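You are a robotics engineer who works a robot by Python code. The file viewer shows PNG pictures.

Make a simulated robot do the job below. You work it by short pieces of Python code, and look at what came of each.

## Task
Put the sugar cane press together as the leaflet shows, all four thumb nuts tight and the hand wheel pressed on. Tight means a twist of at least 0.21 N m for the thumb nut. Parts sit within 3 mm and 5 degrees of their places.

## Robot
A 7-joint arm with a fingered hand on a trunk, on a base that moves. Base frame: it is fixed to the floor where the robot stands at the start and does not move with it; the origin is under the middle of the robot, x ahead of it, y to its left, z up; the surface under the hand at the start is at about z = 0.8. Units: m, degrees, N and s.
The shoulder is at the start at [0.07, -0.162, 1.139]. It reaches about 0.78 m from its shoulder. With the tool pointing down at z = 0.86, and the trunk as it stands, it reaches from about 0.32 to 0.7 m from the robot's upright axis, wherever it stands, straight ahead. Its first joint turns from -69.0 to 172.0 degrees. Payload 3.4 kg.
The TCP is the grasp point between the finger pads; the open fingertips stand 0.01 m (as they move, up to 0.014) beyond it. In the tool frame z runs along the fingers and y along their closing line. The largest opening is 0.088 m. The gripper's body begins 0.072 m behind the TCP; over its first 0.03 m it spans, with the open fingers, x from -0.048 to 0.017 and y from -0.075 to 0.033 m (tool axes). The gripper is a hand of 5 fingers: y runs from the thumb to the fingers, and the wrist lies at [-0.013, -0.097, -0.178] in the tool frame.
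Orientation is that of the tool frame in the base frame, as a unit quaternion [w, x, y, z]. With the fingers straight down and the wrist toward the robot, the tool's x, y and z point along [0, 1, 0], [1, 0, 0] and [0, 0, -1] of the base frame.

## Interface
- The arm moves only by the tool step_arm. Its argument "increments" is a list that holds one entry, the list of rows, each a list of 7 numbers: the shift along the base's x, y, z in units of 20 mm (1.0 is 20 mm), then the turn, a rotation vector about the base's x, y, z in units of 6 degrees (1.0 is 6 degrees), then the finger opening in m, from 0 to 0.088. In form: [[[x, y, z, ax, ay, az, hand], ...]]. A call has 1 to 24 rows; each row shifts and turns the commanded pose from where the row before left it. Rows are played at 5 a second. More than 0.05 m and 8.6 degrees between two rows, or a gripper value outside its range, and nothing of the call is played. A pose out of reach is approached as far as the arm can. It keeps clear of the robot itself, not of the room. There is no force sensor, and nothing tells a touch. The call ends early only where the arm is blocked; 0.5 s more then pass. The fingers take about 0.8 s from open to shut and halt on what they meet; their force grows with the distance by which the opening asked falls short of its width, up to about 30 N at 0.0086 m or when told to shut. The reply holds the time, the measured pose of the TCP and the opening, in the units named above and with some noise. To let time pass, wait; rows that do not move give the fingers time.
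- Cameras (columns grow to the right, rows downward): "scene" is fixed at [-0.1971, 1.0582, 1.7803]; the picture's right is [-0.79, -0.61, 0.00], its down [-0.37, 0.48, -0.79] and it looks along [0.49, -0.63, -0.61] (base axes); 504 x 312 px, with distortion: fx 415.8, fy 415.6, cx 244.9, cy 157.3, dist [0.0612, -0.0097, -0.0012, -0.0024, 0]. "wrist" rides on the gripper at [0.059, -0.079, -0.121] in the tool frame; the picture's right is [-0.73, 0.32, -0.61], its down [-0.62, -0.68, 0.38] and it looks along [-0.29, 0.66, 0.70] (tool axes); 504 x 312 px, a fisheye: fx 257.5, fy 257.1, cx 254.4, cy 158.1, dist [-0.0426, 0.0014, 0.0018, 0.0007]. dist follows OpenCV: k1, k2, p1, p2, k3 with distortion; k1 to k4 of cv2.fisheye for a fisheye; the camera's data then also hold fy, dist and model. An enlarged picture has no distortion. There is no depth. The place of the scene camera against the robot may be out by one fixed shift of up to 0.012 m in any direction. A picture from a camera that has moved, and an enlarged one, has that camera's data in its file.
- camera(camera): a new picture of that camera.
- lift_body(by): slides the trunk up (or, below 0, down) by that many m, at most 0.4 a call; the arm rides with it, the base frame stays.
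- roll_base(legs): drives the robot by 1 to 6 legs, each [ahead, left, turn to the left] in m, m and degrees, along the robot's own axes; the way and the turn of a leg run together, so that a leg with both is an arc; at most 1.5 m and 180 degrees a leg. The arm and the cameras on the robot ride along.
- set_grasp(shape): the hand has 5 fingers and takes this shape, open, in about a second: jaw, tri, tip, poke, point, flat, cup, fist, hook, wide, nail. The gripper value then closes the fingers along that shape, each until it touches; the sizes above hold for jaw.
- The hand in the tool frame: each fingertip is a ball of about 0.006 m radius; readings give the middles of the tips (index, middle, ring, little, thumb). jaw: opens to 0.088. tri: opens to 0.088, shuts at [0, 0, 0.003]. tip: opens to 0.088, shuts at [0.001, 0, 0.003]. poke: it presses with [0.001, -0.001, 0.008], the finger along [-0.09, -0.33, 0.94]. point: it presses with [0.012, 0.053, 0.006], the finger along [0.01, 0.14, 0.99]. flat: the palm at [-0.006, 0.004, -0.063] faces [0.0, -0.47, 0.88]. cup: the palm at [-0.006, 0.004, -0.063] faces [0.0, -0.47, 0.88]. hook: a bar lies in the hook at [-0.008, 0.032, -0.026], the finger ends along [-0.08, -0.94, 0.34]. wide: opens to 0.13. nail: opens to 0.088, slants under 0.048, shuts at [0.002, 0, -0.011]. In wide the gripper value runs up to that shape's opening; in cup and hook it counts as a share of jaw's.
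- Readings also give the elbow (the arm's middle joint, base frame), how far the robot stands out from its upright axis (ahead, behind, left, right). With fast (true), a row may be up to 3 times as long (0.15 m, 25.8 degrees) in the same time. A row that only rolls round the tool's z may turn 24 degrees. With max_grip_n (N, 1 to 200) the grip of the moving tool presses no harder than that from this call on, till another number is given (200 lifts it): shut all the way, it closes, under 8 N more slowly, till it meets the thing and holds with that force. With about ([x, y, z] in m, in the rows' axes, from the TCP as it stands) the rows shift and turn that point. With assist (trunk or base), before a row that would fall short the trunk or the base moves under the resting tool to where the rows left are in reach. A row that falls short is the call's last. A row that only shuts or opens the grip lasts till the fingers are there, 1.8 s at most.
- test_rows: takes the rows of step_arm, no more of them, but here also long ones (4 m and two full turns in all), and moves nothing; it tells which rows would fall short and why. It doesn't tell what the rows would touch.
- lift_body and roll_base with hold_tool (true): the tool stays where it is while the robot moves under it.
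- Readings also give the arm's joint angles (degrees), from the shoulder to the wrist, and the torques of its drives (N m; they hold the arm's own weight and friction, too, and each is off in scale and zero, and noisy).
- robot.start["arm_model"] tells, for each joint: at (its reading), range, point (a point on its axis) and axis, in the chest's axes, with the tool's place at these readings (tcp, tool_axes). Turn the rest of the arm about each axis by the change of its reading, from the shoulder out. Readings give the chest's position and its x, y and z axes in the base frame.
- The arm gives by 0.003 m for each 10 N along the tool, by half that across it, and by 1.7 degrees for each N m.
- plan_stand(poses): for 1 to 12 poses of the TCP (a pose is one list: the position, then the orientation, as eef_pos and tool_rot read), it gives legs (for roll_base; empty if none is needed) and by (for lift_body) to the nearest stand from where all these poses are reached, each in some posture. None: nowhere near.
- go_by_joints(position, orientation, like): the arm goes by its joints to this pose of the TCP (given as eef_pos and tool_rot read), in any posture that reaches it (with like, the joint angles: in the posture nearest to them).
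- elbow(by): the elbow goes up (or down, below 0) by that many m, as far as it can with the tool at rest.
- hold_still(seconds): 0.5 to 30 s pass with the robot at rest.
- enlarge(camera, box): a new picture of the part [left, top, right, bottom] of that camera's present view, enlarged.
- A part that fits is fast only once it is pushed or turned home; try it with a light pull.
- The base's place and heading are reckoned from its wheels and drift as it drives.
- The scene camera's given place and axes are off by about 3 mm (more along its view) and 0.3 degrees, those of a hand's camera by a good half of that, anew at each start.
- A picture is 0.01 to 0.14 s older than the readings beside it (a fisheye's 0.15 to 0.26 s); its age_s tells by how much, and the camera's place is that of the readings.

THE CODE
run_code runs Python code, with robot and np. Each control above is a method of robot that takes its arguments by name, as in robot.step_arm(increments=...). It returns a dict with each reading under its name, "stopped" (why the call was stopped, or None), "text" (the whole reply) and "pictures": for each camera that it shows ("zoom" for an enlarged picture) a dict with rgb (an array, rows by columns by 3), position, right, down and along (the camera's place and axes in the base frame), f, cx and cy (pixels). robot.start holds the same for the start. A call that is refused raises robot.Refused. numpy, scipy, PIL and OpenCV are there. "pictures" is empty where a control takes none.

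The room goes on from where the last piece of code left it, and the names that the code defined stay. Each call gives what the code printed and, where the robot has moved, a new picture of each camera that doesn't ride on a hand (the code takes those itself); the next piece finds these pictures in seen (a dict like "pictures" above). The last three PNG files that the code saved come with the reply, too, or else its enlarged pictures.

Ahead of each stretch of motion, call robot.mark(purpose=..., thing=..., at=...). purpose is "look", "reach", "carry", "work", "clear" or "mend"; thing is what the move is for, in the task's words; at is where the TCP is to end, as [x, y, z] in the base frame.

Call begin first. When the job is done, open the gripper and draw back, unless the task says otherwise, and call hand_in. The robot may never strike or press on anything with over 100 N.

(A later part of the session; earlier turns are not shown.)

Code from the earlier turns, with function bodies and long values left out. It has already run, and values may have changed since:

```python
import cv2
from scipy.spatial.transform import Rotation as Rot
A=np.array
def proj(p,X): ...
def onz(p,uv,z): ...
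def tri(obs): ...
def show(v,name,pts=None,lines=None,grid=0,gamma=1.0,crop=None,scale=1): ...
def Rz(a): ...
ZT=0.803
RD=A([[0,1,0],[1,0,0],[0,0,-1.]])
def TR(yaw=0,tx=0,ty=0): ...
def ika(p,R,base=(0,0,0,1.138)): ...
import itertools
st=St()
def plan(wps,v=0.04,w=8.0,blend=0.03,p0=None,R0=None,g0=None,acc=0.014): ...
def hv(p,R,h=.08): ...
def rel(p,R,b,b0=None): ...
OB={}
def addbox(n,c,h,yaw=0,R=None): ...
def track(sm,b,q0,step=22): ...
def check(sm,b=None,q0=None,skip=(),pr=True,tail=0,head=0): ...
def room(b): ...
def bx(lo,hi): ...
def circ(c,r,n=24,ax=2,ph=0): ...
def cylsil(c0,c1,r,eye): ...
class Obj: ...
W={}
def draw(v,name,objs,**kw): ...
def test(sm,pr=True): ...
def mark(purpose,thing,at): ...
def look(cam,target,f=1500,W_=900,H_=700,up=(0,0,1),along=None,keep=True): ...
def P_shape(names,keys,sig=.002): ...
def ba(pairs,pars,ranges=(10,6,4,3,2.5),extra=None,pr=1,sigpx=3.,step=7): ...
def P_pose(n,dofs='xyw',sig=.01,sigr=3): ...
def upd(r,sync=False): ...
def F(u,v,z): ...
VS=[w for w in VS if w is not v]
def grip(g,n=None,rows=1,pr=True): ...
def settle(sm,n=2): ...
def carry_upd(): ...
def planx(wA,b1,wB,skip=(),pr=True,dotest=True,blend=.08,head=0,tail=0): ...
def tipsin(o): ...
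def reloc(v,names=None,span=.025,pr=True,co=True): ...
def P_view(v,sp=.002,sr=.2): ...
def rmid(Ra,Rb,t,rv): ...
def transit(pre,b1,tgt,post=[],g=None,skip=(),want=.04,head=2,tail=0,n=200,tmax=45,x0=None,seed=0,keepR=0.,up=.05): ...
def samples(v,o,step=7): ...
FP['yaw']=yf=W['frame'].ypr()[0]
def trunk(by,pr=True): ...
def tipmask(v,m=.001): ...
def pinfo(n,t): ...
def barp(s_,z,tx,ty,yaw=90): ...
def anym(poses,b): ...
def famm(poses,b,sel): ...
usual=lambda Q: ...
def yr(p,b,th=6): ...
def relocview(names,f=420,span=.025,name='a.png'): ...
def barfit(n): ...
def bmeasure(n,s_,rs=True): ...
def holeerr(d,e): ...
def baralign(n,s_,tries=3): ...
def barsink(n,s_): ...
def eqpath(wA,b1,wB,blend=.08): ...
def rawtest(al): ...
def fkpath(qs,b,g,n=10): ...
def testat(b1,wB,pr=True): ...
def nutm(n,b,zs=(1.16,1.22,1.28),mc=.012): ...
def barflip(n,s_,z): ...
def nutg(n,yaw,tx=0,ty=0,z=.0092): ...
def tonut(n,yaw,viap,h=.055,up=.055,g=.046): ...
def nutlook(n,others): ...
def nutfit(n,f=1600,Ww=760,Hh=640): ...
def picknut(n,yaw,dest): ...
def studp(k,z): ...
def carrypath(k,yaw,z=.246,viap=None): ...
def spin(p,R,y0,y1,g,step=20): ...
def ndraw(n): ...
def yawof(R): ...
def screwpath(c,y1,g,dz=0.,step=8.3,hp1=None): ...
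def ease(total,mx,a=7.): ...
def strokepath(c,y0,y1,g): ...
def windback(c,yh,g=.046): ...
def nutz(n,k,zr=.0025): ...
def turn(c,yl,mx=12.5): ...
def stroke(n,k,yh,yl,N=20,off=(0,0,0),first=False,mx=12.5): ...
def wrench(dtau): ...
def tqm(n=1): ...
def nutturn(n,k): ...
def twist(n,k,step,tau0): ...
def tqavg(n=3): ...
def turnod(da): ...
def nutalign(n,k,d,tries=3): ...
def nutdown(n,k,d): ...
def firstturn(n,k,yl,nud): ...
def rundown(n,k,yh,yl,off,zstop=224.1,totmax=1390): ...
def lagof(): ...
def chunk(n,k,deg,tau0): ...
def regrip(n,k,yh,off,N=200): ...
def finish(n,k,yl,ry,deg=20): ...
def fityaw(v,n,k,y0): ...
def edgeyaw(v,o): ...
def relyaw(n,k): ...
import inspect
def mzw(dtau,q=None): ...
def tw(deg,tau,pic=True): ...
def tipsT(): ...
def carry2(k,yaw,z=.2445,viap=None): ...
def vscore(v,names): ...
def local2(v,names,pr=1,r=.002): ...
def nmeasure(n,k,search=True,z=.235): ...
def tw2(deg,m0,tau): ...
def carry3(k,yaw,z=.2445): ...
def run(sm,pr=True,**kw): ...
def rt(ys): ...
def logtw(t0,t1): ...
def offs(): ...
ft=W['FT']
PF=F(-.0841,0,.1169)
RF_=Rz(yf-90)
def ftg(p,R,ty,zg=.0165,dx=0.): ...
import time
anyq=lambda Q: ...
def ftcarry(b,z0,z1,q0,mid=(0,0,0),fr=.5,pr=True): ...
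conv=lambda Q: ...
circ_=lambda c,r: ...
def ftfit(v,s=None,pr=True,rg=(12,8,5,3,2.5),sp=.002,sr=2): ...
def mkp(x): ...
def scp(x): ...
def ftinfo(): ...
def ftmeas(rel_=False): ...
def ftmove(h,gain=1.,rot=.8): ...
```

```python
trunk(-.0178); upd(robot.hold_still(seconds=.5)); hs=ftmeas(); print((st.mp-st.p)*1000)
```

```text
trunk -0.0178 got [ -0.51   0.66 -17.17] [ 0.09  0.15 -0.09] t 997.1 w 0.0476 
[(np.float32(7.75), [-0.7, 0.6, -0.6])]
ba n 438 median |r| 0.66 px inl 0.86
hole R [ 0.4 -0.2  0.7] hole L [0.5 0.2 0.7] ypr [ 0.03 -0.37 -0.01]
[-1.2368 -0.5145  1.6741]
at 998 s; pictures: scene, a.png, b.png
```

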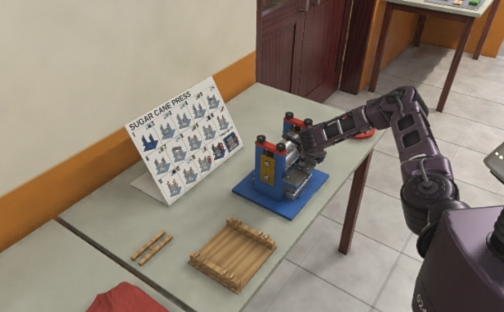

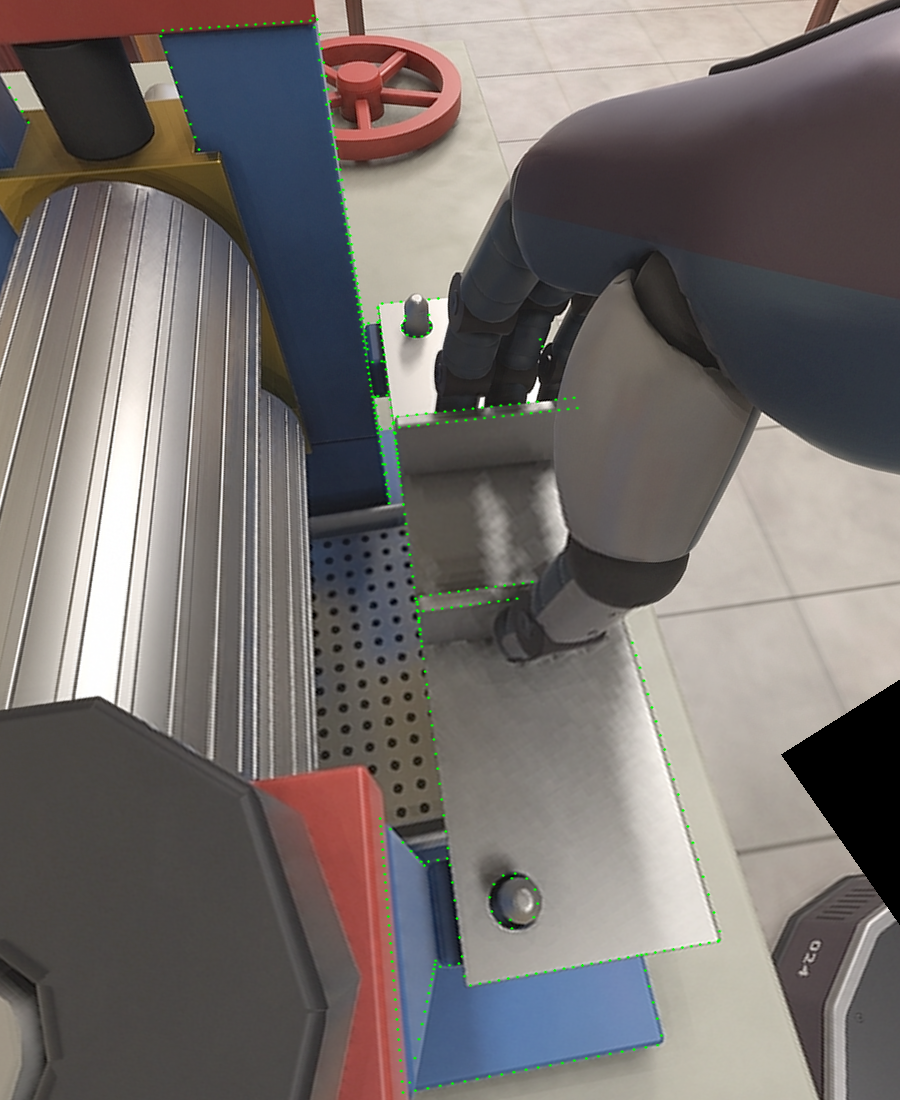

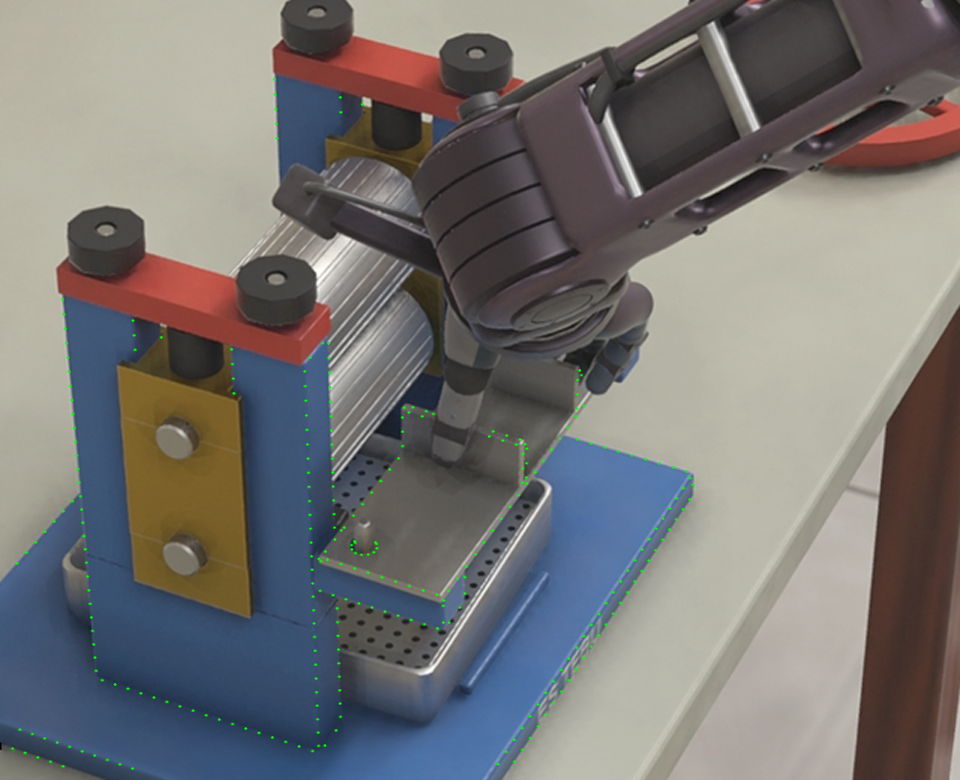

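```python
mark('clear','feed table',st.p+[-.03,0,.06]); grip(.074,pr=False); st.hn=None; st.held=np.zeros((0,4)); ft.p=PF.copy(); ft.R=RF_.copy()
addbox('FT',PF+[0,0,.002],[.026,.098,.002],yf); addbox('FTw1',PF+W['frame'].R@[0,.026,.0125],[.026,.002,.0125],yf); addbox('FTw2',PF+W['frame'].R@[0,-.026,.0125],[.026,.002,.0125],yf)
upd(robot.hold_still(seconds=.5)); print(tipsin(ft).tolist())
vw=look('wrist',A([.31,-.35,.815]),f=1500,W_=640,H_=480); show(vw,'a.png',gamma=.8,scale=1.4)
print([ (i,w.get('cam'),np.round(w['position'],2).tolist(),round(w['f'])) for i,w in enumerate(VS) if (lambda uv:(A([.31,-.35,.815])-w['position'])@w['along']>0 and 40<uv[0]<w['rgb'].shape[1]-40 and 40<uv[1]<w['rgb'].shape[0]-40 and w['rgb'][int(uv[1]),int(uv[0]),0]>1.6*w['rgb'][int(uv[1]),int(uv[0]),1])(proj(w,A([.31,-.35,.825]))[0])])
```

```text
[[43.2, 9.9, 15.4], [43.9, -4.5, 11.7], [43.8, -18.5, 11.7], [44.1, -34.9, 21.6], [-42.8, 3.0, 15.9]]
[(10, 'scene', [-0.2, 1.06, 1.78], 2000), (96, 'wrist', [0.29, 0.16, 1.18], 480), (145, 'wrist', [0.31, 0.14, 1.2], 480), (309, 'wrist', [0.3, 0.18, 1.11], 560), (310, 'scene', [-0.2, 1.06, 1.78], 2300), (311, 'wrist', [0.31, 0.18, 1.11], 620), (312, 'scene', [-0.2, 1.06, 1.78], 2300), (313, 'wrist', [0.32, 0.18, 1.09], 620), (314, 'scene', [-0.2, 1.06, 1.78], 2300), (315, 'wrist', [0.32, 0.18, 1.09], 620), (316, 'scene', [-0.2, 1.06, 1.78], 2300), (317, 'wrist', [0.32, 0.18, 1.07], 620), (319, 'wrist', [0.32, 0.18, 1.07], 1500)]
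at 999 s; pictures: scene, a.png
```

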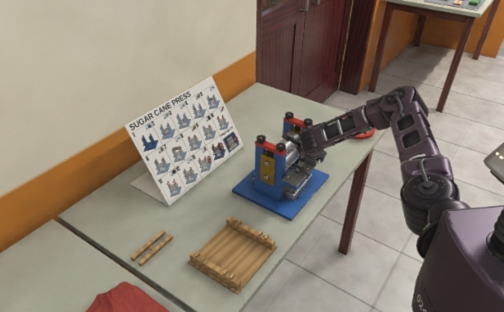

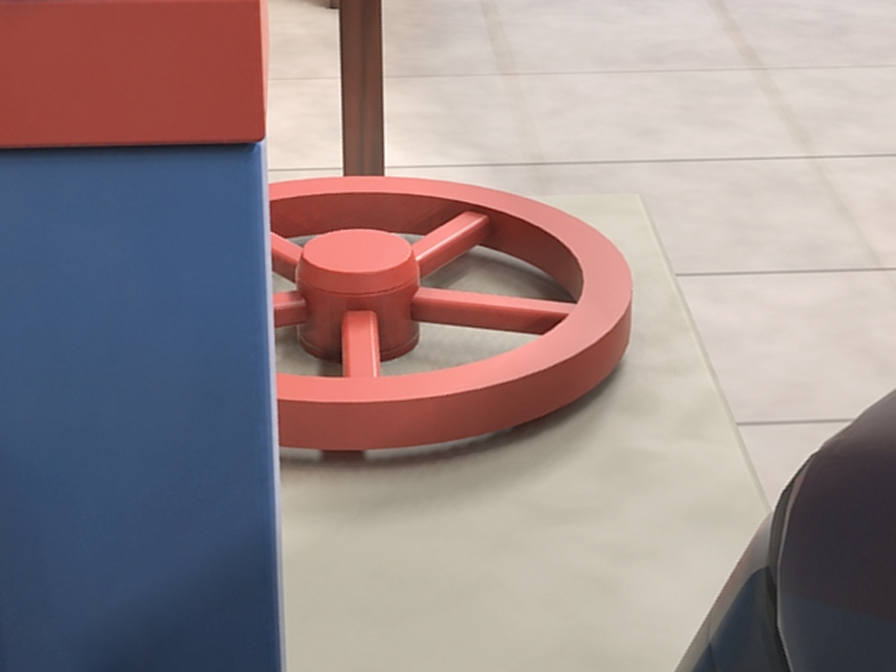

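```python
w=VS[10]; uv=proj(w,A([.31,-.35,.82]))[0]; print(uv,w['rgb'].shape)
x_,y_=int(uv[0]),int(uv[1]); from PIL import Image
Image.fromarray(w['rgb'][max(0,y_-110):y_+110,max(0,x_-150):x_+150]).resize((900,660),Image.LANCZOS).save('a.png')
c,h,Rr=OB['leaflet']
def leafpt(a,b): return c+Rr@(h*A([-1,a,b]))
cands=[]
for i,w in enumerate(VS):
    for nm,(a,b) in (('13',(-.0,-.62)),('end',(-.42,-.62)),('top',(-.8,-.62))):
        P_=leafpt(a,b); uv=proj(w,P_)[0]; H_,W_=w['rgb'].shape[:2]; d=(P_-w['position'])@w['along']
        if d>0 and 50<uv[0]<W_-50 and 50<uv[1]<H_-50 and w['rgb'][int(uv[1]),int(uv[0])].sum()>0: cands.append((round(w['f']/d),nm,i))
cands.sort(reverse=True); print(cands[:16])
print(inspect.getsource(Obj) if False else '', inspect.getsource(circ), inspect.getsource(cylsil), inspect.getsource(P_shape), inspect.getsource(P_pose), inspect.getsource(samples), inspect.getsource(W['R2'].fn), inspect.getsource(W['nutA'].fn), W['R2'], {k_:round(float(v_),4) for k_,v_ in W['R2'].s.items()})
```

```text
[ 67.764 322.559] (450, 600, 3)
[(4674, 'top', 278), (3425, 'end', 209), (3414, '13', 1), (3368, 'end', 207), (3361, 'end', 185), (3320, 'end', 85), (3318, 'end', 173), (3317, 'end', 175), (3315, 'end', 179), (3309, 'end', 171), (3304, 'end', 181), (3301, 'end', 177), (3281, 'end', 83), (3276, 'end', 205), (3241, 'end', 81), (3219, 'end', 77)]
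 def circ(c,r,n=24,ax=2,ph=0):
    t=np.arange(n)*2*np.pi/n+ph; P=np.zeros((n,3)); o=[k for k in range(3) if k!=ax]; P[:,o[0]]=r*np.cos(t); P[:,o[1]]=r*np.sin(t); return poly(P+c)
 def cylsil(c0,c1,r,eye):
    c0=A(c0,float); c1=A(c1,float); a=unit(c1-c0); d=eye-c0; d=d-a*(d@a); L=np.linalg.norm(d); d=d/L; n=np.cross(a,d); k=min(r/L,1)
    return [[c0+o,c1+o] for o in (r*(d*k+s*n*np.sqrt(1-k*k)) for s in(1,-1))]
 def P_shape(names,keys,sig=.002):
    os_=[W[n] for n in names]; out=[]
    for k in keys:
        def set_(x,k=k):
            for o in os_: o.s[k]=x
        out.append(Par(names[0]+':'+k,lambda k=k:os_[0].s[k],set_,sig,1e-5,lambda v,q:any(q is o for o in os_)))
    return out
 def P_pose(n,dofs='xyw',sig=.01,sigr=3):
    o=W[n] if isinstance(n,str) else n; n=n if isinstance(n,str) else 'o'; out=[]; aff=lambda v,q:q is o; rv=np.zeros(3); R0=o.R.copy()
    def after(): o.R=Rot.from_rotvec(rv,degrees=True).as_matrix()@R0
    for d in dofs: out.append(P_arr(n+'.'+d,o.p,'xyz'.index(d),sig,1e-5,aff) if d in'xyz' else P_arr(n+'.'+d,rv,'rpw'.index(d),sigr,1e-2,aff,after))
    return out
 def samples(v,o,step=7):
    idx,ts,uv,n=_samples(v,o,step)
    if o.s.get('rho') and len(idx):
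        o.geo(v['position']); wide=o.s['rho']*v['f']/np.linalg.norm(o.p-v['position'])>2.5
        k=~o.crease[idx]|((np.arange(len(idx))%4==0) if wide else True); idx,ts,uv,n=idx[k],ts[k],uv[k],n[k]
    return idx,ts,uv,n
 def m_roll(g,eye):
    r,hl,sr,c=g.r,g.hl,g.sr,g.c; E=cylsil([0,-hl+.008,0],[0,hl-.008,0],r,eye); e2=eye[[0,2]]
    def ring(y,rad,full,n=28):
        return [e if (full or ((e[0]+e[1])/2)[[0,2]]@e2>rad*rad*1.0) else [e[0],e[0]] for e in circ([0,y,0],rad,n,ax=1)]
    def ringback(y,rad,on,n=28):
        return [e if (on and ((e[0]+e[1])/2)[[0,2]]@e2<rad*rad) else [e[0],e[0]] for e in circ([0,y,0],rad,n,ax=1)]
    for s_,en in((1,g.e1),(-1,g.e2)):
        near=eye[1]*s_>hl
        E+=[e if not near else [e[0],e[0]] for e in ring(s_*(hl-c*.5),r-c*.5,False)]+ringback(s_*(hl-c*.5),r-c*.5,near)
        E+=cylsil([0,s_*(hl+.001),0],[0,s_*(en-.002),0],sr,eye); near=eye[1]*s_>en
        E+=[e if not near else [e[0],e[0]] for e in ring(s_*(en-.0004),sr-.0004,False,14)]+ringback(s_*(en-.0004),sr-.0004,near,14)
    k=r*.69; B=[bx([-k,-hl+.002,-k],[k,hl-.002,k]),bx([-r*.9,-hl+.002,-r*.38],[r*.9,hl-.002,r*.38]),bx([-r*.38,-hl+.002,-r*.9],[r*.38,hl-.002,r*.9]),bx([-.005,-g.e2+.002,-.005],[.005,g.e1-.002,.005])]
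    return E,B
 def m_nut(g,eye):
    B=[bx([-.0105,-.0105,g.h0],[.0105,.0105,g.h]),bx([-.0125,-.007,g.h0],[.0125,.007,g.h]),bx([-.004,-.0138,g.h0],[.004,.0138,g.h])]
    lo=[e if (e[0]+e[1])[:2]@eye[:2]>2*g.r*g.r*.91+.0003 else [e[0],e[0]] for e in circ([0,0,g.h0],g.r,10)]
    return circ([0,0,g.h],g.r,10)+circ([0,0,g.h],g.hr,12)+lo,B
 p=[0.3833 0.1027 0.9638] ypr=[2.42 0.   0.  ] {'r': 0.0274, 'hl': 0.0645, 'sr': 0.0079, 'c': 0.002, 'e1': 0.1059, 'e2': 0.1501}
at 999 s; pictures: a.png
```

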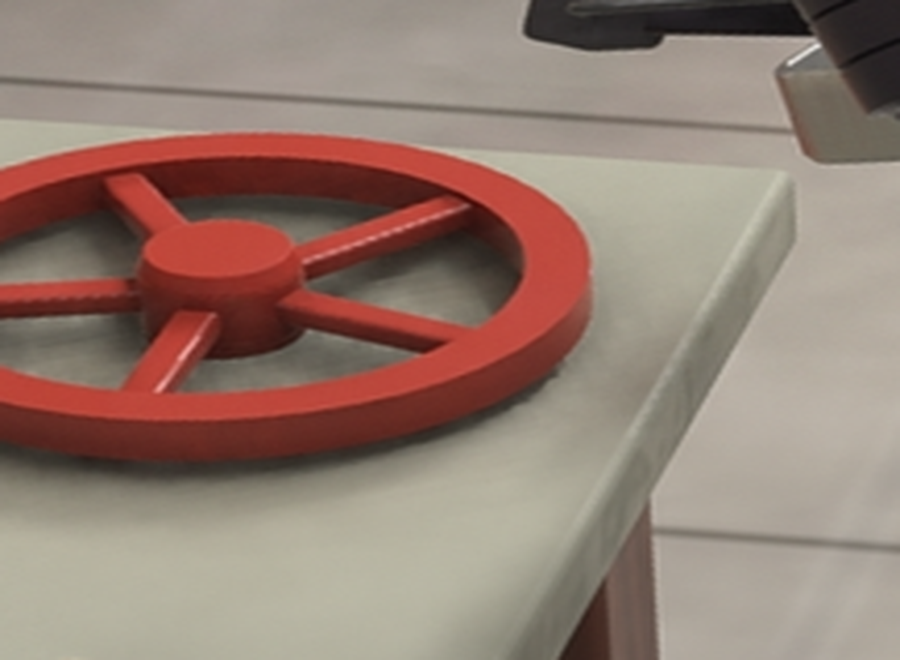

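```python
def leafview(i,a0,a1,b0,b1,res=.00016):
    w=VS[i]; na=int(abs(a1-a0)*h[1]/res); nb=int(abs(b1-b0)*h[2]/res); aa,bb=np.meshgrid(np.linspace(a0,a1,na),np.linspace(b1,b0,nb))
    P_=c+(np.c_[np.full(aa.size,0.),aa.ravel(),bb.ravel()]*h)@Rr.T; uv=proj(w,P_).astype(np.float32)
    return cv2.remap(w['rgb'],uv[:,0].reshape(aa.shape),uv[:,1].reshape(aa.shape),cv2.INTER_CUBIC)
Image.fromarray(leafview(278,.2,-1.0,-1,-.3,.0002)).save('a.png'); Image.fromarray(leafview(209,.2,-1.0,-1,-.3,.0002)).save('b.png'); Image.fromarray(leafview(1,.2,-1.0,-1,-.3,.0002)).save('c.png')
```

```text
at 999 s; pictures: a.png, b.png, c.png
```

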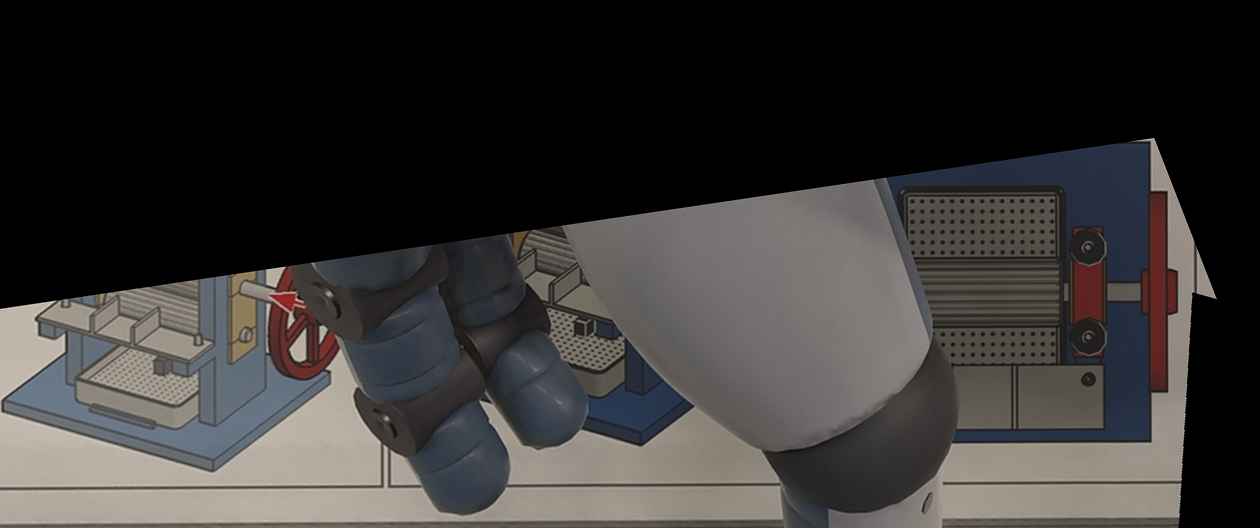

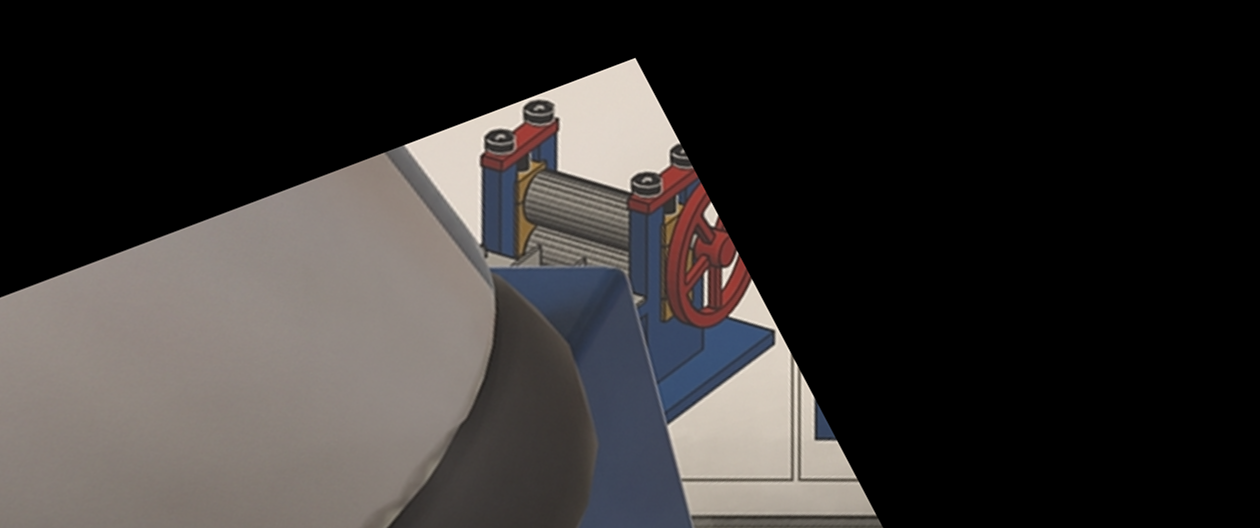

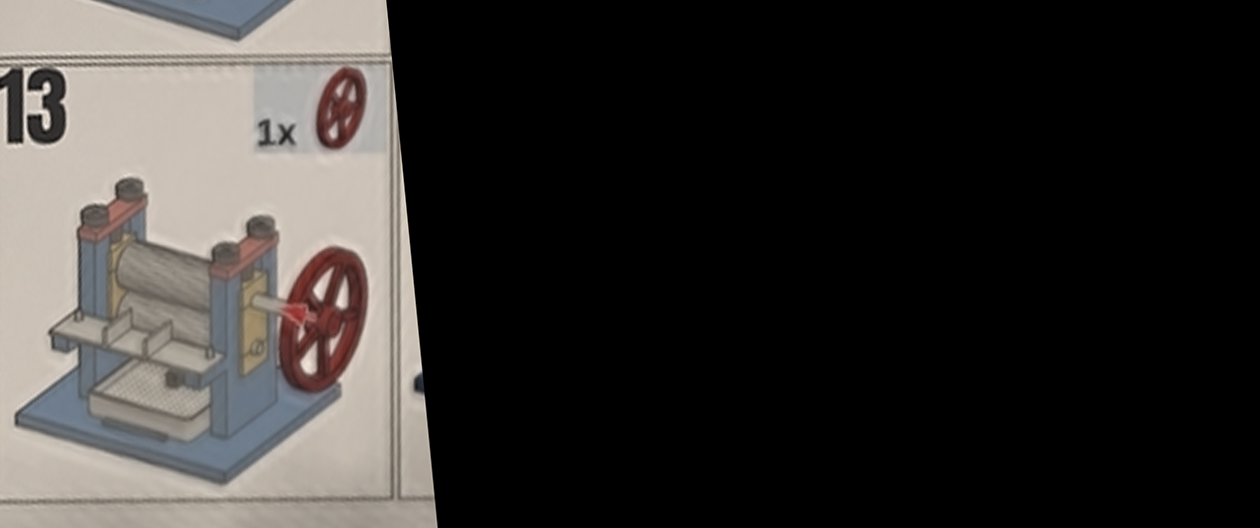

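```python
def m_wheel(g,eye):
    E=circ([0,0,g.z1],g.ro,60)+circ([0,0,g.z1],g.ri,60)+circ([0,0,g.z0],g.ro,60)+circ([0,0,g.z0],g.ri,60)+circ([0,0,g.h],g.rc,24)+circ([0,0,0],g.rh,24)
    E+=cylsil([0,0,.002],[0,0,g.hc],g.rh,eye)
    for i in range(5):
        M=Rz(72*i); e=M.T@eye
        for s in(1,-1):
            zz=g.s1 if e[1]*s<g.sw else g.s0
            E.append([M@[g.rh+.004,s*g.sw,zz],M@[g.ri-.004,s*g.sw,zz]])
    return E,[bx([-.001,-.001,.01],[.001,.001,.011])]
def inwheel(P,s,m=.0006):
    r=np.hypot(P[...,0],P[...,1]); z=P[...,2]; a=np.radians((np.degrees(np.arctan2(P[...,1],P[...,0]))+36)%72-36)
    rim=(r>s['ri']+m)&(r<s['ro']-m)&(z>s['z0']+m)&(z<s['z1']-m); hub=(z>m)&(z<s['h']-m)&(r<np.interp(z,[s['hc'],s['h']],[s['rh'],s['rc']])-m)
    return rim|hub|((r<s['ri']+m)&(np.abs(r*np.sin(a))<s['sw']-m)&(z>s['s0']+m)&(z<s['s1']-m))
def wheelocc(eye,X):
    o=W['wheel']; e=(eye-o.p)@o.R; P=(X-o.p)@o.R; d=e-P; dz=np.where(np.abs(d[:,2])<1e-6,1e-6,d[:,2])
    t0=np.clip((0-P[:,2])/dz,0,1); t1=np.clip((o.s['h']-P[:,2])/dz,0,1); t=t0[:,None]+(t1-t0)[:,None]*np.linspace(0,1,40)
    return inwheel(P[:,None]+d[:,None]*t[...,None],o.s).any(1)
if '_samples3' not in globals(): _samples3=samples
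def samples(v,o,step=7):
    idx,ts,uv,n_=_samples3(v,o,step)
    if 'wheel' in W and len(idx) and not v.get('nowheel'):
        E,_=o.geo(v['position']); k_=~wheelocc(v['position'],E[idx,0]*(1-ts)+E[idx,1]*ts); idx,ts,uv,n_=idx[k_],ts[k_],uv[k_],n_[k_]
    return idx,ts,uv,n_
sv=VS[10]; cap=tri([(sv,(67.8-67.8+73,212+83)),(vw,(358/1.4,251/1.4))]) if False else None
c1=onz(vw,(358/1.4,251/1.4),ZT+.028); c2=onz(sv,(219/3,212+249/3),ZT+.028); print(c1,c2)
sp=[onz(vw,(x_/1.4,y_/1.4),ZT+.0165)-c1 for x_,y_ in((362,372),(570,308),(478,215))]; print([round(np.degrees(np.arctan2(d[1],d[0]))%72,1) for d in sp])
W['wheel']=wh=Obj(m_wheel,dict(ro=.080,ri=.067,z0=.0065,z1=.020,h=.028,hc=.022,rh=.018,rc=.0155,sw=.004,s0=.0095,s1=.0168),[(c1[0]+c2[0])/2,(c1[1]+c2[1])/2,ZT],yaw=np.degrees(np.arctan2(sp[1][1],sp[1][0]))%72)
draw(vw,'a.png',[wh],scale=1.4,gamma=.8,step=6); draw(sv,'b.png',[wh],crop=(0,212,300,432),scale=3,step=4)
```

```text
[ 0.336  -0.3751  0.8293] [ 0.3143 -0.3807  0.8293]
[np.float64(19.8), np.float64(21.5), np.float64(20.2)]
at 999 s; pictures: a.png, b.png
```

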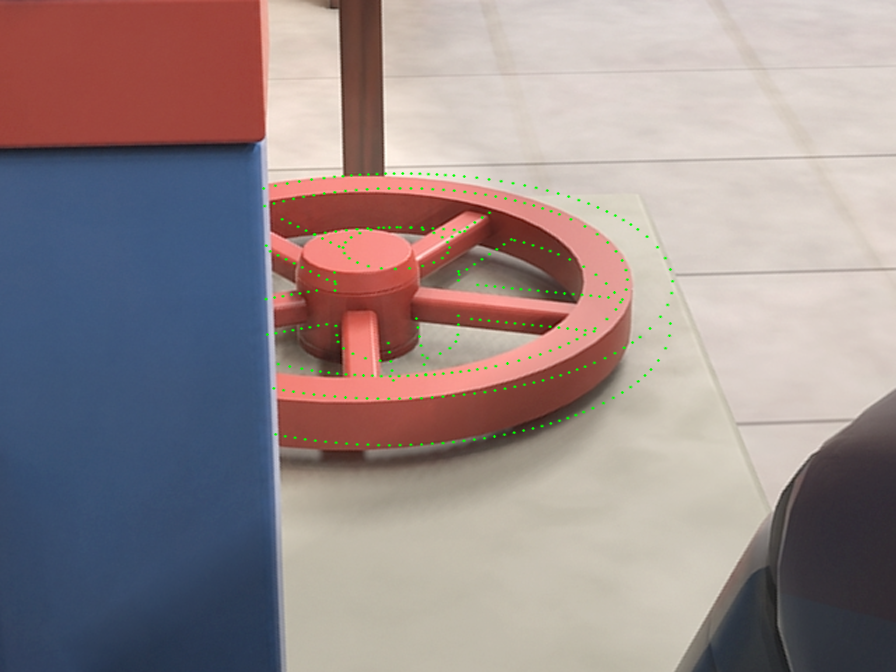

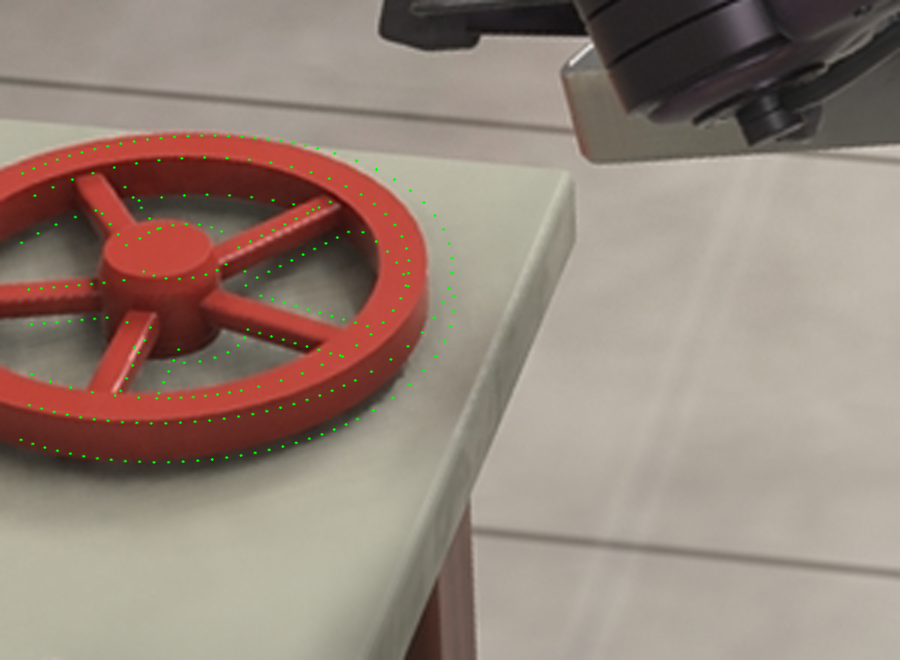

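```python
wh.p[:]=[c1[0],c1[1],ZT]; s10=look('scene',wh.p+[0,0,.015],f=2400,W_=420,H_=300)
vs_=[vw,sv,VS[309],VS[311]]
for w in vs_: w.setdefault('nudge',np.zeros(6))
ba([(w,wh) for w in (vw,sv)],P_pose('wheel','xyw',.005,3),ranges=(10,6,4),step=4)
pars=P_pose('wheel','xyw',.003,2)+P_shape(['wheel'],['ro','ri','z0','z1','h','rh','rc','sw','s0','s1'],.0015)+P_view(sv,.002,.05)+P_view(vw,.0015,.15)
ba([(w,wh) for w in vs_],pars,ranges=(6,4,3,2.5),step=4,pr=2); print(wh)
draw(vw,'a.png',[wh],scale=1.4,gamma=.8,step=6); draw(sv,'b.png',[wh],crop=(0,212,300,432),scale=3,step=4)
```

```text
ba n 757 median |r| 0.72 px inl 0.71
ba n 1374 median |r| 0.25 px inl 0.89
wheel.x 336.97±0.25, wheel.y -377.58±0.70, wheel.w -0.27±0.25, wheel:ro 80.01±0.22, wheel:ri 65.93±0.22, wheel:z0 6.11±0.39, wheel:z1 19.93±0.35, wheel:h 28.05±0.40, wheel:rh 17.87±0.32, wheel:rc 16.11±0.33, wheel:sw 4.61±0.27, wheel:s0 9.88±0.43, wheel:s1 16.48±0.43, n0 -0.98±1.33, n1 -0.47±1.23, n2 0.34±1.92, n3 0.09±0.70, n4 -0.36±0.69, n5 -0.04±0.86, n0 0.10±0.99, n1 -0.26±0.85, n2 -0.40±1.29, n3 0.36±1.41, n4 0.01±1.60, n5 -0.29±2.01
p=[ 0.337  -0.3776  0.8013] ypr=[19.84  0.    0.  ]
at 999 s; pictures: a.png, b.png
```

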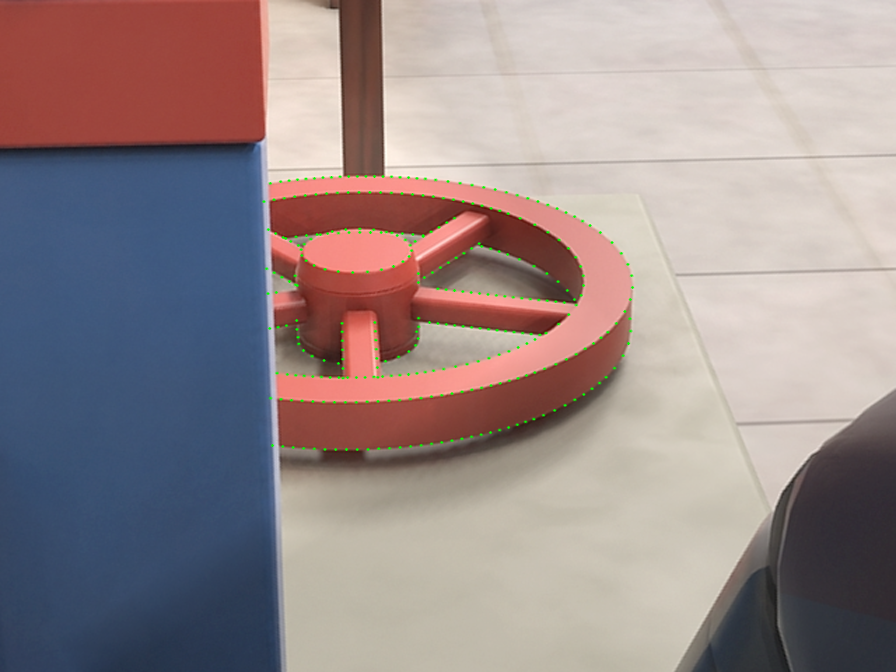

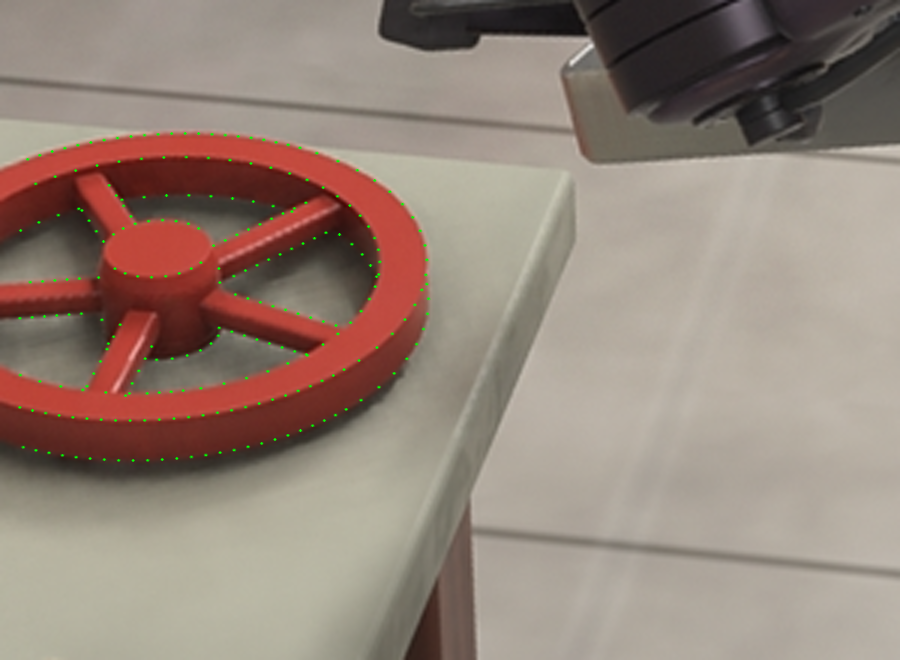

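```python
addbox('wheel',wh.p+[0,0,.014],[.08,.08,.014])
AX_=lambda v_: F(0,v_,.1625)
def wpick(yaw,z=.0125,off=.0085):
    R=TR(yaw); return wh.p+[0,0,z]+R@[off-.0005,0,-.003],R
def wplace(psi,vface,z=.0125,off=.0085):
    R=Rz(yf)@Rot.from_euler('x',90,degrees=True).as_matrix()@TR(psi); return AX_(vface-z)+R@[off-.0005,0,-.003],R
print(wplace(0,-.1284)[1].round(2),wplace(0,-.1284)[0])
st.shape='tip'; conv2=lambda Q:(Q[:,2]<-20)&(Q[:,0]>-10)
out=[]; t0=time.time()
for b in itertools.product((-.22,-.16,-.10,-.04),(-.32,-.24,-.16,-.08),(-30,-15,0,15,30)):
    if room(b+(1.15,))<.06: continue
    for z in(1.14,1.22,1.3):
        a=[(round(float(famm(hv(*wpick(y),.1),b+(z,),conv2))),y) for y in(37.8,-34.2)]
        if max(a)[0]<12: continue
        c_=[(round(float(famm([wplace(ps,-.18),wplace(ps,-.115)],b+(z,),conv2))),ps) for ps in(-45,-20,0,20,45)]
        out.append((min(max(a)[0],max(c_)[0]),b+(z,),a,c_))
out.sort(key=lambda a:-a[0]); print(time.time()-t0)
for r_ in out[:12]: print(r_)
st.shape='jaw'
```

```text
[[-0.    1.   -0.04]
 [ 0.    0.04  1.  ]
 [ 1.    0.   -0.  ]] [ 0.3894 -0.041   0.9718]
16.847394466400146
(48, (-0.16, -0.08, 15, 1.3), [(48, 37.8), (21, -34.2)], [(48, -45), (52, -20), (47, 0), (30, 20), (1, 45)])
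(48, (-0.16, -0.08, 30, 1.3), [(48, 37.8), (28, -34.2)], [(35, -45), (50, -20), (47, 0), (30, 20), (4, 45)])
(47, (-0.22, -0.16, 15, 1.22), [(47, 37.8), (14, -34.2)], [(53, -45), (50, -20), (47, 0), (32, 20), (9, 45)])
(47, (-0.22, -0.08, 15, 1.22), [(47, 37.8), (18, -34.2)], [(50, -45), (48, -20), (48, 0), (33, 20), (10, 45)])
(47, (-0.16, -0.08, 0, 1.22), [(47, 37.8), (15, -34.2)], [(52, -45), (48, -20), (49, 0), (43, 20), (19, 45)])
(45, (-0.22, -0.08, 30, 1.22), [(45, 37.8), (33, -34.2)], [(50, -45), (45, -20), (50, 0), (37, 20), (14, 45)])
(44, (-0.1, -0.08, 0, 1.3), [(44, 37.8), (15, -34.2)], [(51, -45), (49, -20), (45, 0), (36, 20), (9, 45)])
(43, (-0.22, -0.16, 30, 1.22), [(43, 37.8), (7, -34.2)], [(56, -45), (55, -20), (58, 0), (48, 20), (24, 45)])
(43, (-0.16, -0.08, 15, 1.22), [(43, 37.8), (12, -34.2)], [(47, -45), (47, -20), (52, 0), (46, 20), (23, 45)])
(42, (-0.16, -0.16, 15, 1.3), [(42, 37.8), (13, -34.2)], [(52, -45), (50, -20), (45, 0), (28, 20), (4, 45)])
(41, (-0.22, -0.24, 15, 1.22), [(41, 37.8), (11, -34.2)], [(41, -45), (42, -20), (35, 0), (21, 20), (-1, 45)])
(41, (-0.1, -0.08, -15, 1.22), [(42, 37.8), (16, -34.2)], [(41, -45), (40, -20), (38, 0), (34, 20), (23, 45)])
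at 999 s; pictures: none, as the robot has not moved
```

```python
b1=(-.16,-.09,15,st.base[3]); pg,Rg=wpick(37.8); GW=.062
pre_=[(st.p+[-.012,0,.04],None,.074),(st.p+[-.05,0,.075],None,.074)]
wA,b1,wB=transit(pre_,b1,(pg+[0,0,.085],Rg),post=[(pg,Rg,.074)],g=.074,skip=('wheel',),want=.06,head=4,n=260,tmax=80)
print([ (w_[0].round(3),None if w_[1] is None else round(yawof(w_[1]))) for w_ in wA+wB]); check(plan(wA,blend=.08)[:6],skip=('FT','FTw1','FTw2'))
```

```text
score -10.8 A [0.21 0.16 1.01] B [ 0.15 -0.51  0.95]
rows 9 20 margin 13.6 after drive [ 0.11 -0.61  1.01] clear [(0.064, 'FTw2', 4), (0.069, 'FTw2', 4), (0.101, 'table', 20)] room 0.25 end q [ 37  78 -81  87 -66  13 137]
test(29 rows): would fall short: row 14, 15 (row 14: joint 1 at its end (1 is at the shoulder); short by 0.006 m and 0.0 degrees; another posture of the arm reaches the last pose; with assist the robot looks for a place from which the 
[(array([0.291, 0.099, 0.976]), None), (array([0.253, 0.099, 1.011]), None), (array([0.208, 0.159, 1.008]), -56), (array([ 0.147, -0.515,  0.946]), -18), (array([ 0.332, -0.371,  0.902]), 38)]
rows 6 margin 18.4 end q [ 41 129 -94 121  37 -51 151] clear [(0.031, 'nutC', 37, 0), (0.039, 'postRF', 3, 1), (0.056, 'BAR1', 3, 2)]
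at 999 s; pictures: scene
```

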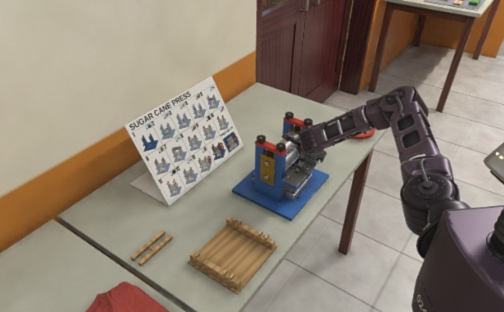

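```python
def chain(wA,b1,wB):
    s1=plan(wA,blend=.08); p,R,g=s1[-1]; p1,R1=rel(p,R,st.base,b1); s2=plan(wB,p0=p1,R0=R1,g0=g,blend=.08)
    return s1,s2,s1+[(*rel(a,b_,b1,st.base),c_) for a,b_,c_ in s2]
def wcarry(psi,p0,R0,vf=-.175):
    pp,Rp=wplace(psi,vf); return [(p0+[0,0,.07],R0,0.),(A([.35,-.29,.955]),rmid(R0,Rp,.55,[0,0,0]),0.),(pp+[0,-.05,0],Rp,0.),(pp,Rp,0.,.015)]
out=[]
for pa,ya in itertools.product(((.22,.25,1.04),(.25,.33,1.06),(.28,.42,1.08),(.2,.2,1.08)),(-40,-15,10,35)):
    wA=pre_+[(A(pa),TR(ya),.074)]; wB=[(pg+[0,0,.085],Rg,.074),(pg,Rg,.074)]
    m,c,al=planx(wA,b1,wB,('wheel','table'),pr=False,dotest=False,head=4)
    if c==-1: continue
    s1,s2,al=chain(wA,b1,wB); t=rawtest(al); out.append(('every' in t,round(m),round(float(c),3),len(al),pa,ya,rel(A(pa),RD,st.base,b1)[0].round(2).tolist(),t[18:70]))
out.sort(key=lambda a:(-a[0],a[3]))
for r_ in out: print(r_)
```

```text
(True, 13, 0.041, 29, (0.22, 0.25, 1.04), -15, [0.17, -0.54, 1.04], 'ach')
(True, 12, 0.038, 29, (0.22, 0.25, 1.04), 10, [0.17, -0.54, 1.04], 'ach')
(True, 1, 0.013, 29, (0.25, 0.33, 1.06), 10, [0.24, -0.49, 1.06], 'ach')
(True, 10, 0.028, 29, (0.28, 0.42, 1.08), 10, [0.31, -0.42, 1.08], 'ach')
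(True, 4, 0.073, 29, (0.2, 0.2, 1.08), -15, [0.13, -0.57, 1.08], 'ach')
(True, 5, 0.048, 30, (0.22, 0.25, 1.04), -40, [0.17, -0.54, 1.04], 'ach')
(True, 10, 0.08, 30, (0.2, 0.2, 1.08), -40, [0.13, -0.57, 1.08], 'ach')
(True, 17, 0.022, 31, (0.28, 0.42, 1.08), 35, [0.31, -0.42, 1.08], 'ach')
(True, 3, 0.068, 31, (0.2, 0.2, 1.08), 10, [0.13, -0.57, 1.08], 'ach')
(True, 15, 0.012, 32, (0.25, 0.33, 1.06), 35, [0.24, -0.49, 1.06], 'ach')
(True, 10, 0.033, 33, (0.22, 0.25, 1.04), 35, [0.17, -0.54, 1.04], 'ach')
(True, 5, 0.063, 35, (0.2, 0.2, 1.08), 35, [0.13, -0.57, 1.08], 'ach')
at 999 s; pictures: scene
```

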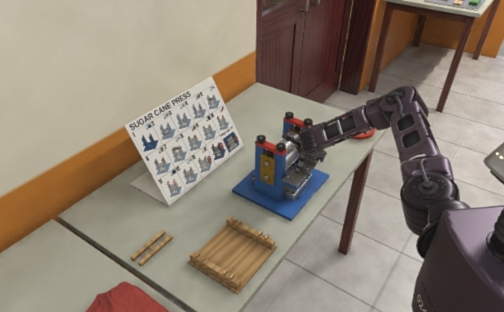

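```python
for pa,ya in(((.19,.25,1.08),-25),((.2,.3,1.10),-15),((.2,.3,1.10),5)):
    wA=pre_+[(A(pa),TR(ya),.074)]; wB=[(pg+[0,0,.085],Rg,.074),(pg,Rg,.074)]
    m,c,al=planx(wA,b1,wB,('wheel','table'),pr=True,dotest=False,head=4)
    for psi in(0,-20):
        s1,s2,al=chain(wA,b1,wB+wcarry(psi,pg,Rg)+[(*wplace(psi,-.115),0.)]); m,qs,es=track(al,st.base,st.q); print('  ',psi,round(m),None if qs is None else qs[-1].round(),rawtest(al)[:150])
```

```text
rows 13 17 margin 5.7 after drive [ 0.14 -0.52  1.08] clear [(0.075, 'FTw2', 4), (0.082, 'nutA', 4), (0.286, 'shaft2', 2)] room 0.25 end q [  56   78 -103   87  131   -9  -55]
   0 -3 None every row is in reach
   -20 -3 None every row is in reach
rows 14 15 margin -0.0 after drive [ 0.18 -0.49  1.1 ] clear [(0.067, 'nutC', 4), (0.074, 'nutA', 4), (0.285, 'shaft2', 2)] room 0.25 end q [ 37  78 -81  87 -66  13 137]
   0 3 [ 28.  44. -55.  88.  30.  16. 110.] every row is in reach
   -20 4 [ 44.  51. -74.  93.  68.   8.  99.] every row is in reach
rows 17 13 margin 2.6 after drive [ 0.18 -0.49  1.1 ] clear [(0.061, 'nutC', 4), (0.074, 'nutA', 4), (0.286, 'shaft2', 2)] room 0.25 end q [ 37  78 -81  87 -66  13 137]
   0 -3 None every row is in reach
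   -20 -4 None every row is in reach
at 999 s; pictures: scene
```

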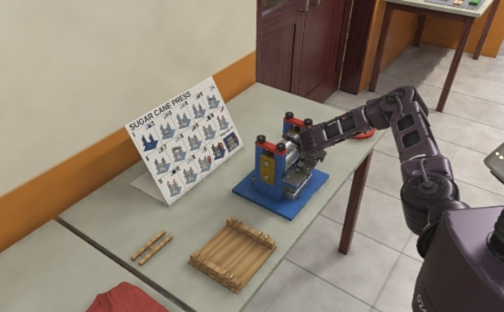

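```python
def post(p,R,b,q3s=(-70,-105)):
    Q,mm,E=ika(p,R,b); out=[]
    if not len(mm): return None
    k_=(Q[:,5]<0)&(Q[:,0]>-20)&(Q[:,2]<0)
    for q3 in q3s:
        if not k_.any(): out.append(None); continue
        j=np.where(k_)[0][np.argmin(np.abs(Q[k_,2]-q3))]; out.append((round(mm[j]),Q[j].round().astype(int).tolist()))
    return out
for b in((-.16,-.09,15,1.24),(-.2,-.05,25,1.24),(-.2,.0,15,1.22),(-.24,-.1,25,1.2),(-.2,-.05,25,1.14)):
    print(b)
    for y in(37.8,-34.2): print('  pick',y,post(*wpick(y),b))
    for ps in(0,15): print('  place',ps,post(*wplace(ps,-.13),b))
```

```text
(-0.16, -0.09, 15, 1.24)
  pick 37.8 [(57, [21, 78, -60, 87, 104, -17, -36]), (34, [58, 79, -105, 87, 130, -9, -54])]
  pick -34.2 [(18, [31, 70, -69, 102, 21, -63, 105]), (21, [57, 71, -102, 102, 22, -60, 116])]
  place 0 [(36, [37, 50, -69, 88, -128, -22, -86]), (41, [61, 50, -106, 88, -99, -38, -100])]
  place 15 [(28, [34, 46, -67, 82, -136, -33, -91]), (33, [55, 48, -101, 82, -108, -48, -105])]
(-0.2, -0.05, 25, 1.24)
  pick 37.8 [(1, [7, 83, -55, 71, 163, -21, -87]), (4, [81, 81, -143, 71, -154, -22, -118])]
  pick -34.2 [(34, [26, 81, -71, 92, 26, -47, 110]), (36, [53, 82, -102, 92, 26, -45, 116])]
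  place 0 [(32, [31, 62, -65, 82, -132, -33, -74]), (38, [55, 63, -100, 82, -110, -43, -85])]
  place 15 [(34, [35, 59, -73, 75, -127, -47, -88]), (24, [55, 59, -105, 75, -109, -57, -95])]
(-0.2, 0.0, 15, 1.22)
  pick 37.8 [(24, [35, 75, -69, 62, 140, -34, -74]), (4, [58, 76, -102, 62, 160, -31, -85])]
  pick -34.2 [(33, [31, 75, -63, 87, 32, -48, 89]), (38, [61, 76, -102, 87, 33, -43, 99])]
  place 0 [(11, [39, 57, -66, 78, -153, -31, -54]), (38, [64, 58, -107, 78, -120, -43, -73])]
  place 15 [(21, [42, 54, -73, 72, -143, -45, -74]), (28, [58, 54, -101, 72, -122, -53, -84])]
(-0.24, -0.1, 25, 1.2)
  pick 37.8 [(37, [25, 83, -62, 77, 127, -22, -51]), (25, [54, 84, -96, 77, 139, -19, -58])]
  pick -34.2 [(23, [38, 78, -71, 94, 33, -58, 101]), (25, [57, 78, -94, 94, 34, -56, 105])]
  place 0 [(33, [44, 57, -70, 80, -131, -25, -71]), (46, [64, 58, -101, 80, -107, -35, -83])]
  place 15 [(30, [41, 54, -67, 73, -134, -36, -82]), (32, [63, 54, -105, 73, -107, -49, -94])]
(-0.2, -0.05, 25, 1.14)
  pick 37.8 [(12, [28, 98, -71, 86, 152, -22, -70]), (34, [81, 99, -113, 86, 129, -28, -54])]
  pick -34.2 [(26, [54, 94, -87, 106, 38, -55, 99]), (26, [54, 94, -87, 106, 38, -55, 99])]
  place 0 [(45, [50, 74, -78, 99, -114, -25, -82]), (45, [66, 75, -98, 99, -107, -30, -85])]
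  place 15 [(45, [44, 71, -74, 94, -118, -36, -92]), (37, [70, 71, -107, 94, -106, -44, -97])]
at 999 s; pictures: none, as the robot has not moved
```

```python
b1=(-.2,-.04,22,st.base[3]); pg,Rg=wpick(-34.2)
for pa,ya in(((.19,.16,1.06),-55),((.2,.2,1.07),-45),((.22,.26,1.08),-30)):
    wA=pre_+[(A(pa),TR(ya),.074)]; wB=[(pg+[0,0,.085],Rg,.074),(pg,Rg,.074)]
    m,c,al=planx(wA,b1,wB,('wheel','table'),pr=True,dotest=True,head=4)
    for psi in(0,15):
        s1,s2,al=chain(wA,b1,wB+wcarry(psi,pg,Rg)+[(*wplace(psi,-.115),0.)]); m,qs,es=track(al,st.base,st.q); print('  ',psi,round(m),None if qs is None else qs[-1].round(),rawtest(al)[:150])
```

```text
rows 10 13 margin 10.6 after drive [ 0.12 -0.52  1.06] clear [(0.076, 'FTw2', 4), (0.107, 'nutA', 4), (0.21, 'shaft2', 37)] room 0.259 end q [ 21  78 -61  90  26 -48 103]
test(23 rows): every row is in reach
   0 10 [ 26.  55. -52.  80.  29.  27. 119.] every row is in reach
   15 10 [ 11.  24.   4.  73. 128. -46. -25.] every row is in reach
rows 11 12 margin 11.9 after drive [ 0.14 -0.48  1.07] clear [(0.076, 'FTw2', 4), (0.091, 'nutA', 4), (0.21, 'shaft2', 37)] room 0.259 end q [ 21  78 -61  90  26 -48 103]
test(23 rows): every row is in reach
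   0 12 [ 26.  55. -52.  80.  29.  27. 119.] every row is in reach
   15 12 [ 11.  24.   4.  73. 128. -46. -25.] every row is in reach
rows 13 11 margin 10.8 after drive [ 0.19 -0.44  1.08] clear [(0.061, 'nutC', 4), (0.064, 'nutA', 4), (0.21, 'shaft2', 37)] room 0.259 end q [ 21  78 -61  90  26 -48 103]
test(24 rows): every row is in reach
   0 11 [ 26.  55. -52.  80.  29.  27. 119.] every row is in reach
   15 11 [ 11.  24.   4.  73. 128. -46. -25.] every row is in reach
at 999 s; pictures: scene
```

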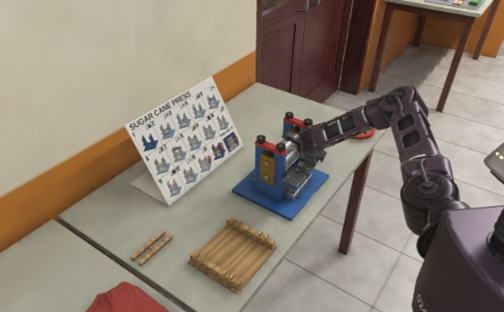

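```python
wA=pre_+[(A([.2,.2,1.07]),TR(-45),.074)]; sm=plan(wA,blend=.03,acc=.012); check(sm,head=2); assert test(sm)
mark('clear','feed table',sm[-1][0]); run(settle(sm,2))
s=look('scene',F(-.06,0,.13),f=2300,W_=700,H_=560,keep=False); ba([(s,W['frame'])],P_view(s,.001,.05),ranges=(5,3,2.5),pr=1); ba([(s,ft)],P_pose('FT','xyzw',.001,1),ranges=(5,3,2.5),step=5); ftinfo(); draw(s,'a.png',[ft],gamma=.8,step=9,scale=1.3)
v=look('wrist',F(-.06,0,.13),f=800,W_=800,H_=700,keep=False); show(v,'b.png',gamma=.8)
```

```text
rows 11 margin 11.9 end q [ 57 135 -80 131  58 -67 103] clear [(0.039, 'FTw2', 9, 2), (0.063, 'FTw2', 4, 3), (0.075, 'FTw2', 4, 4)]
test(11 rows): every row is in reach
t 1002.0 p [0.1986 0.1993 1.0724] dp [-1.4 -0.7  2.4] dr [ 0.  -0.2 -0. ] w 0.0748 q [ 54 137 -78 131  59 -65 104] el [-0.07  0.13  1.37] base [-0.292  0.474 45.105  1.24 ] 
ba n 380 median |r| 0.39 px inl 0.97
ba n 209 median |r| 0.24 px inl 0.93
hole R [ 0.6 -0.2  0.5] hole L [1.2 0.2 0.5] ypr [ 0.    0.   -0.18]
at 1002 s; pictures: scene, a.png, b.png
```

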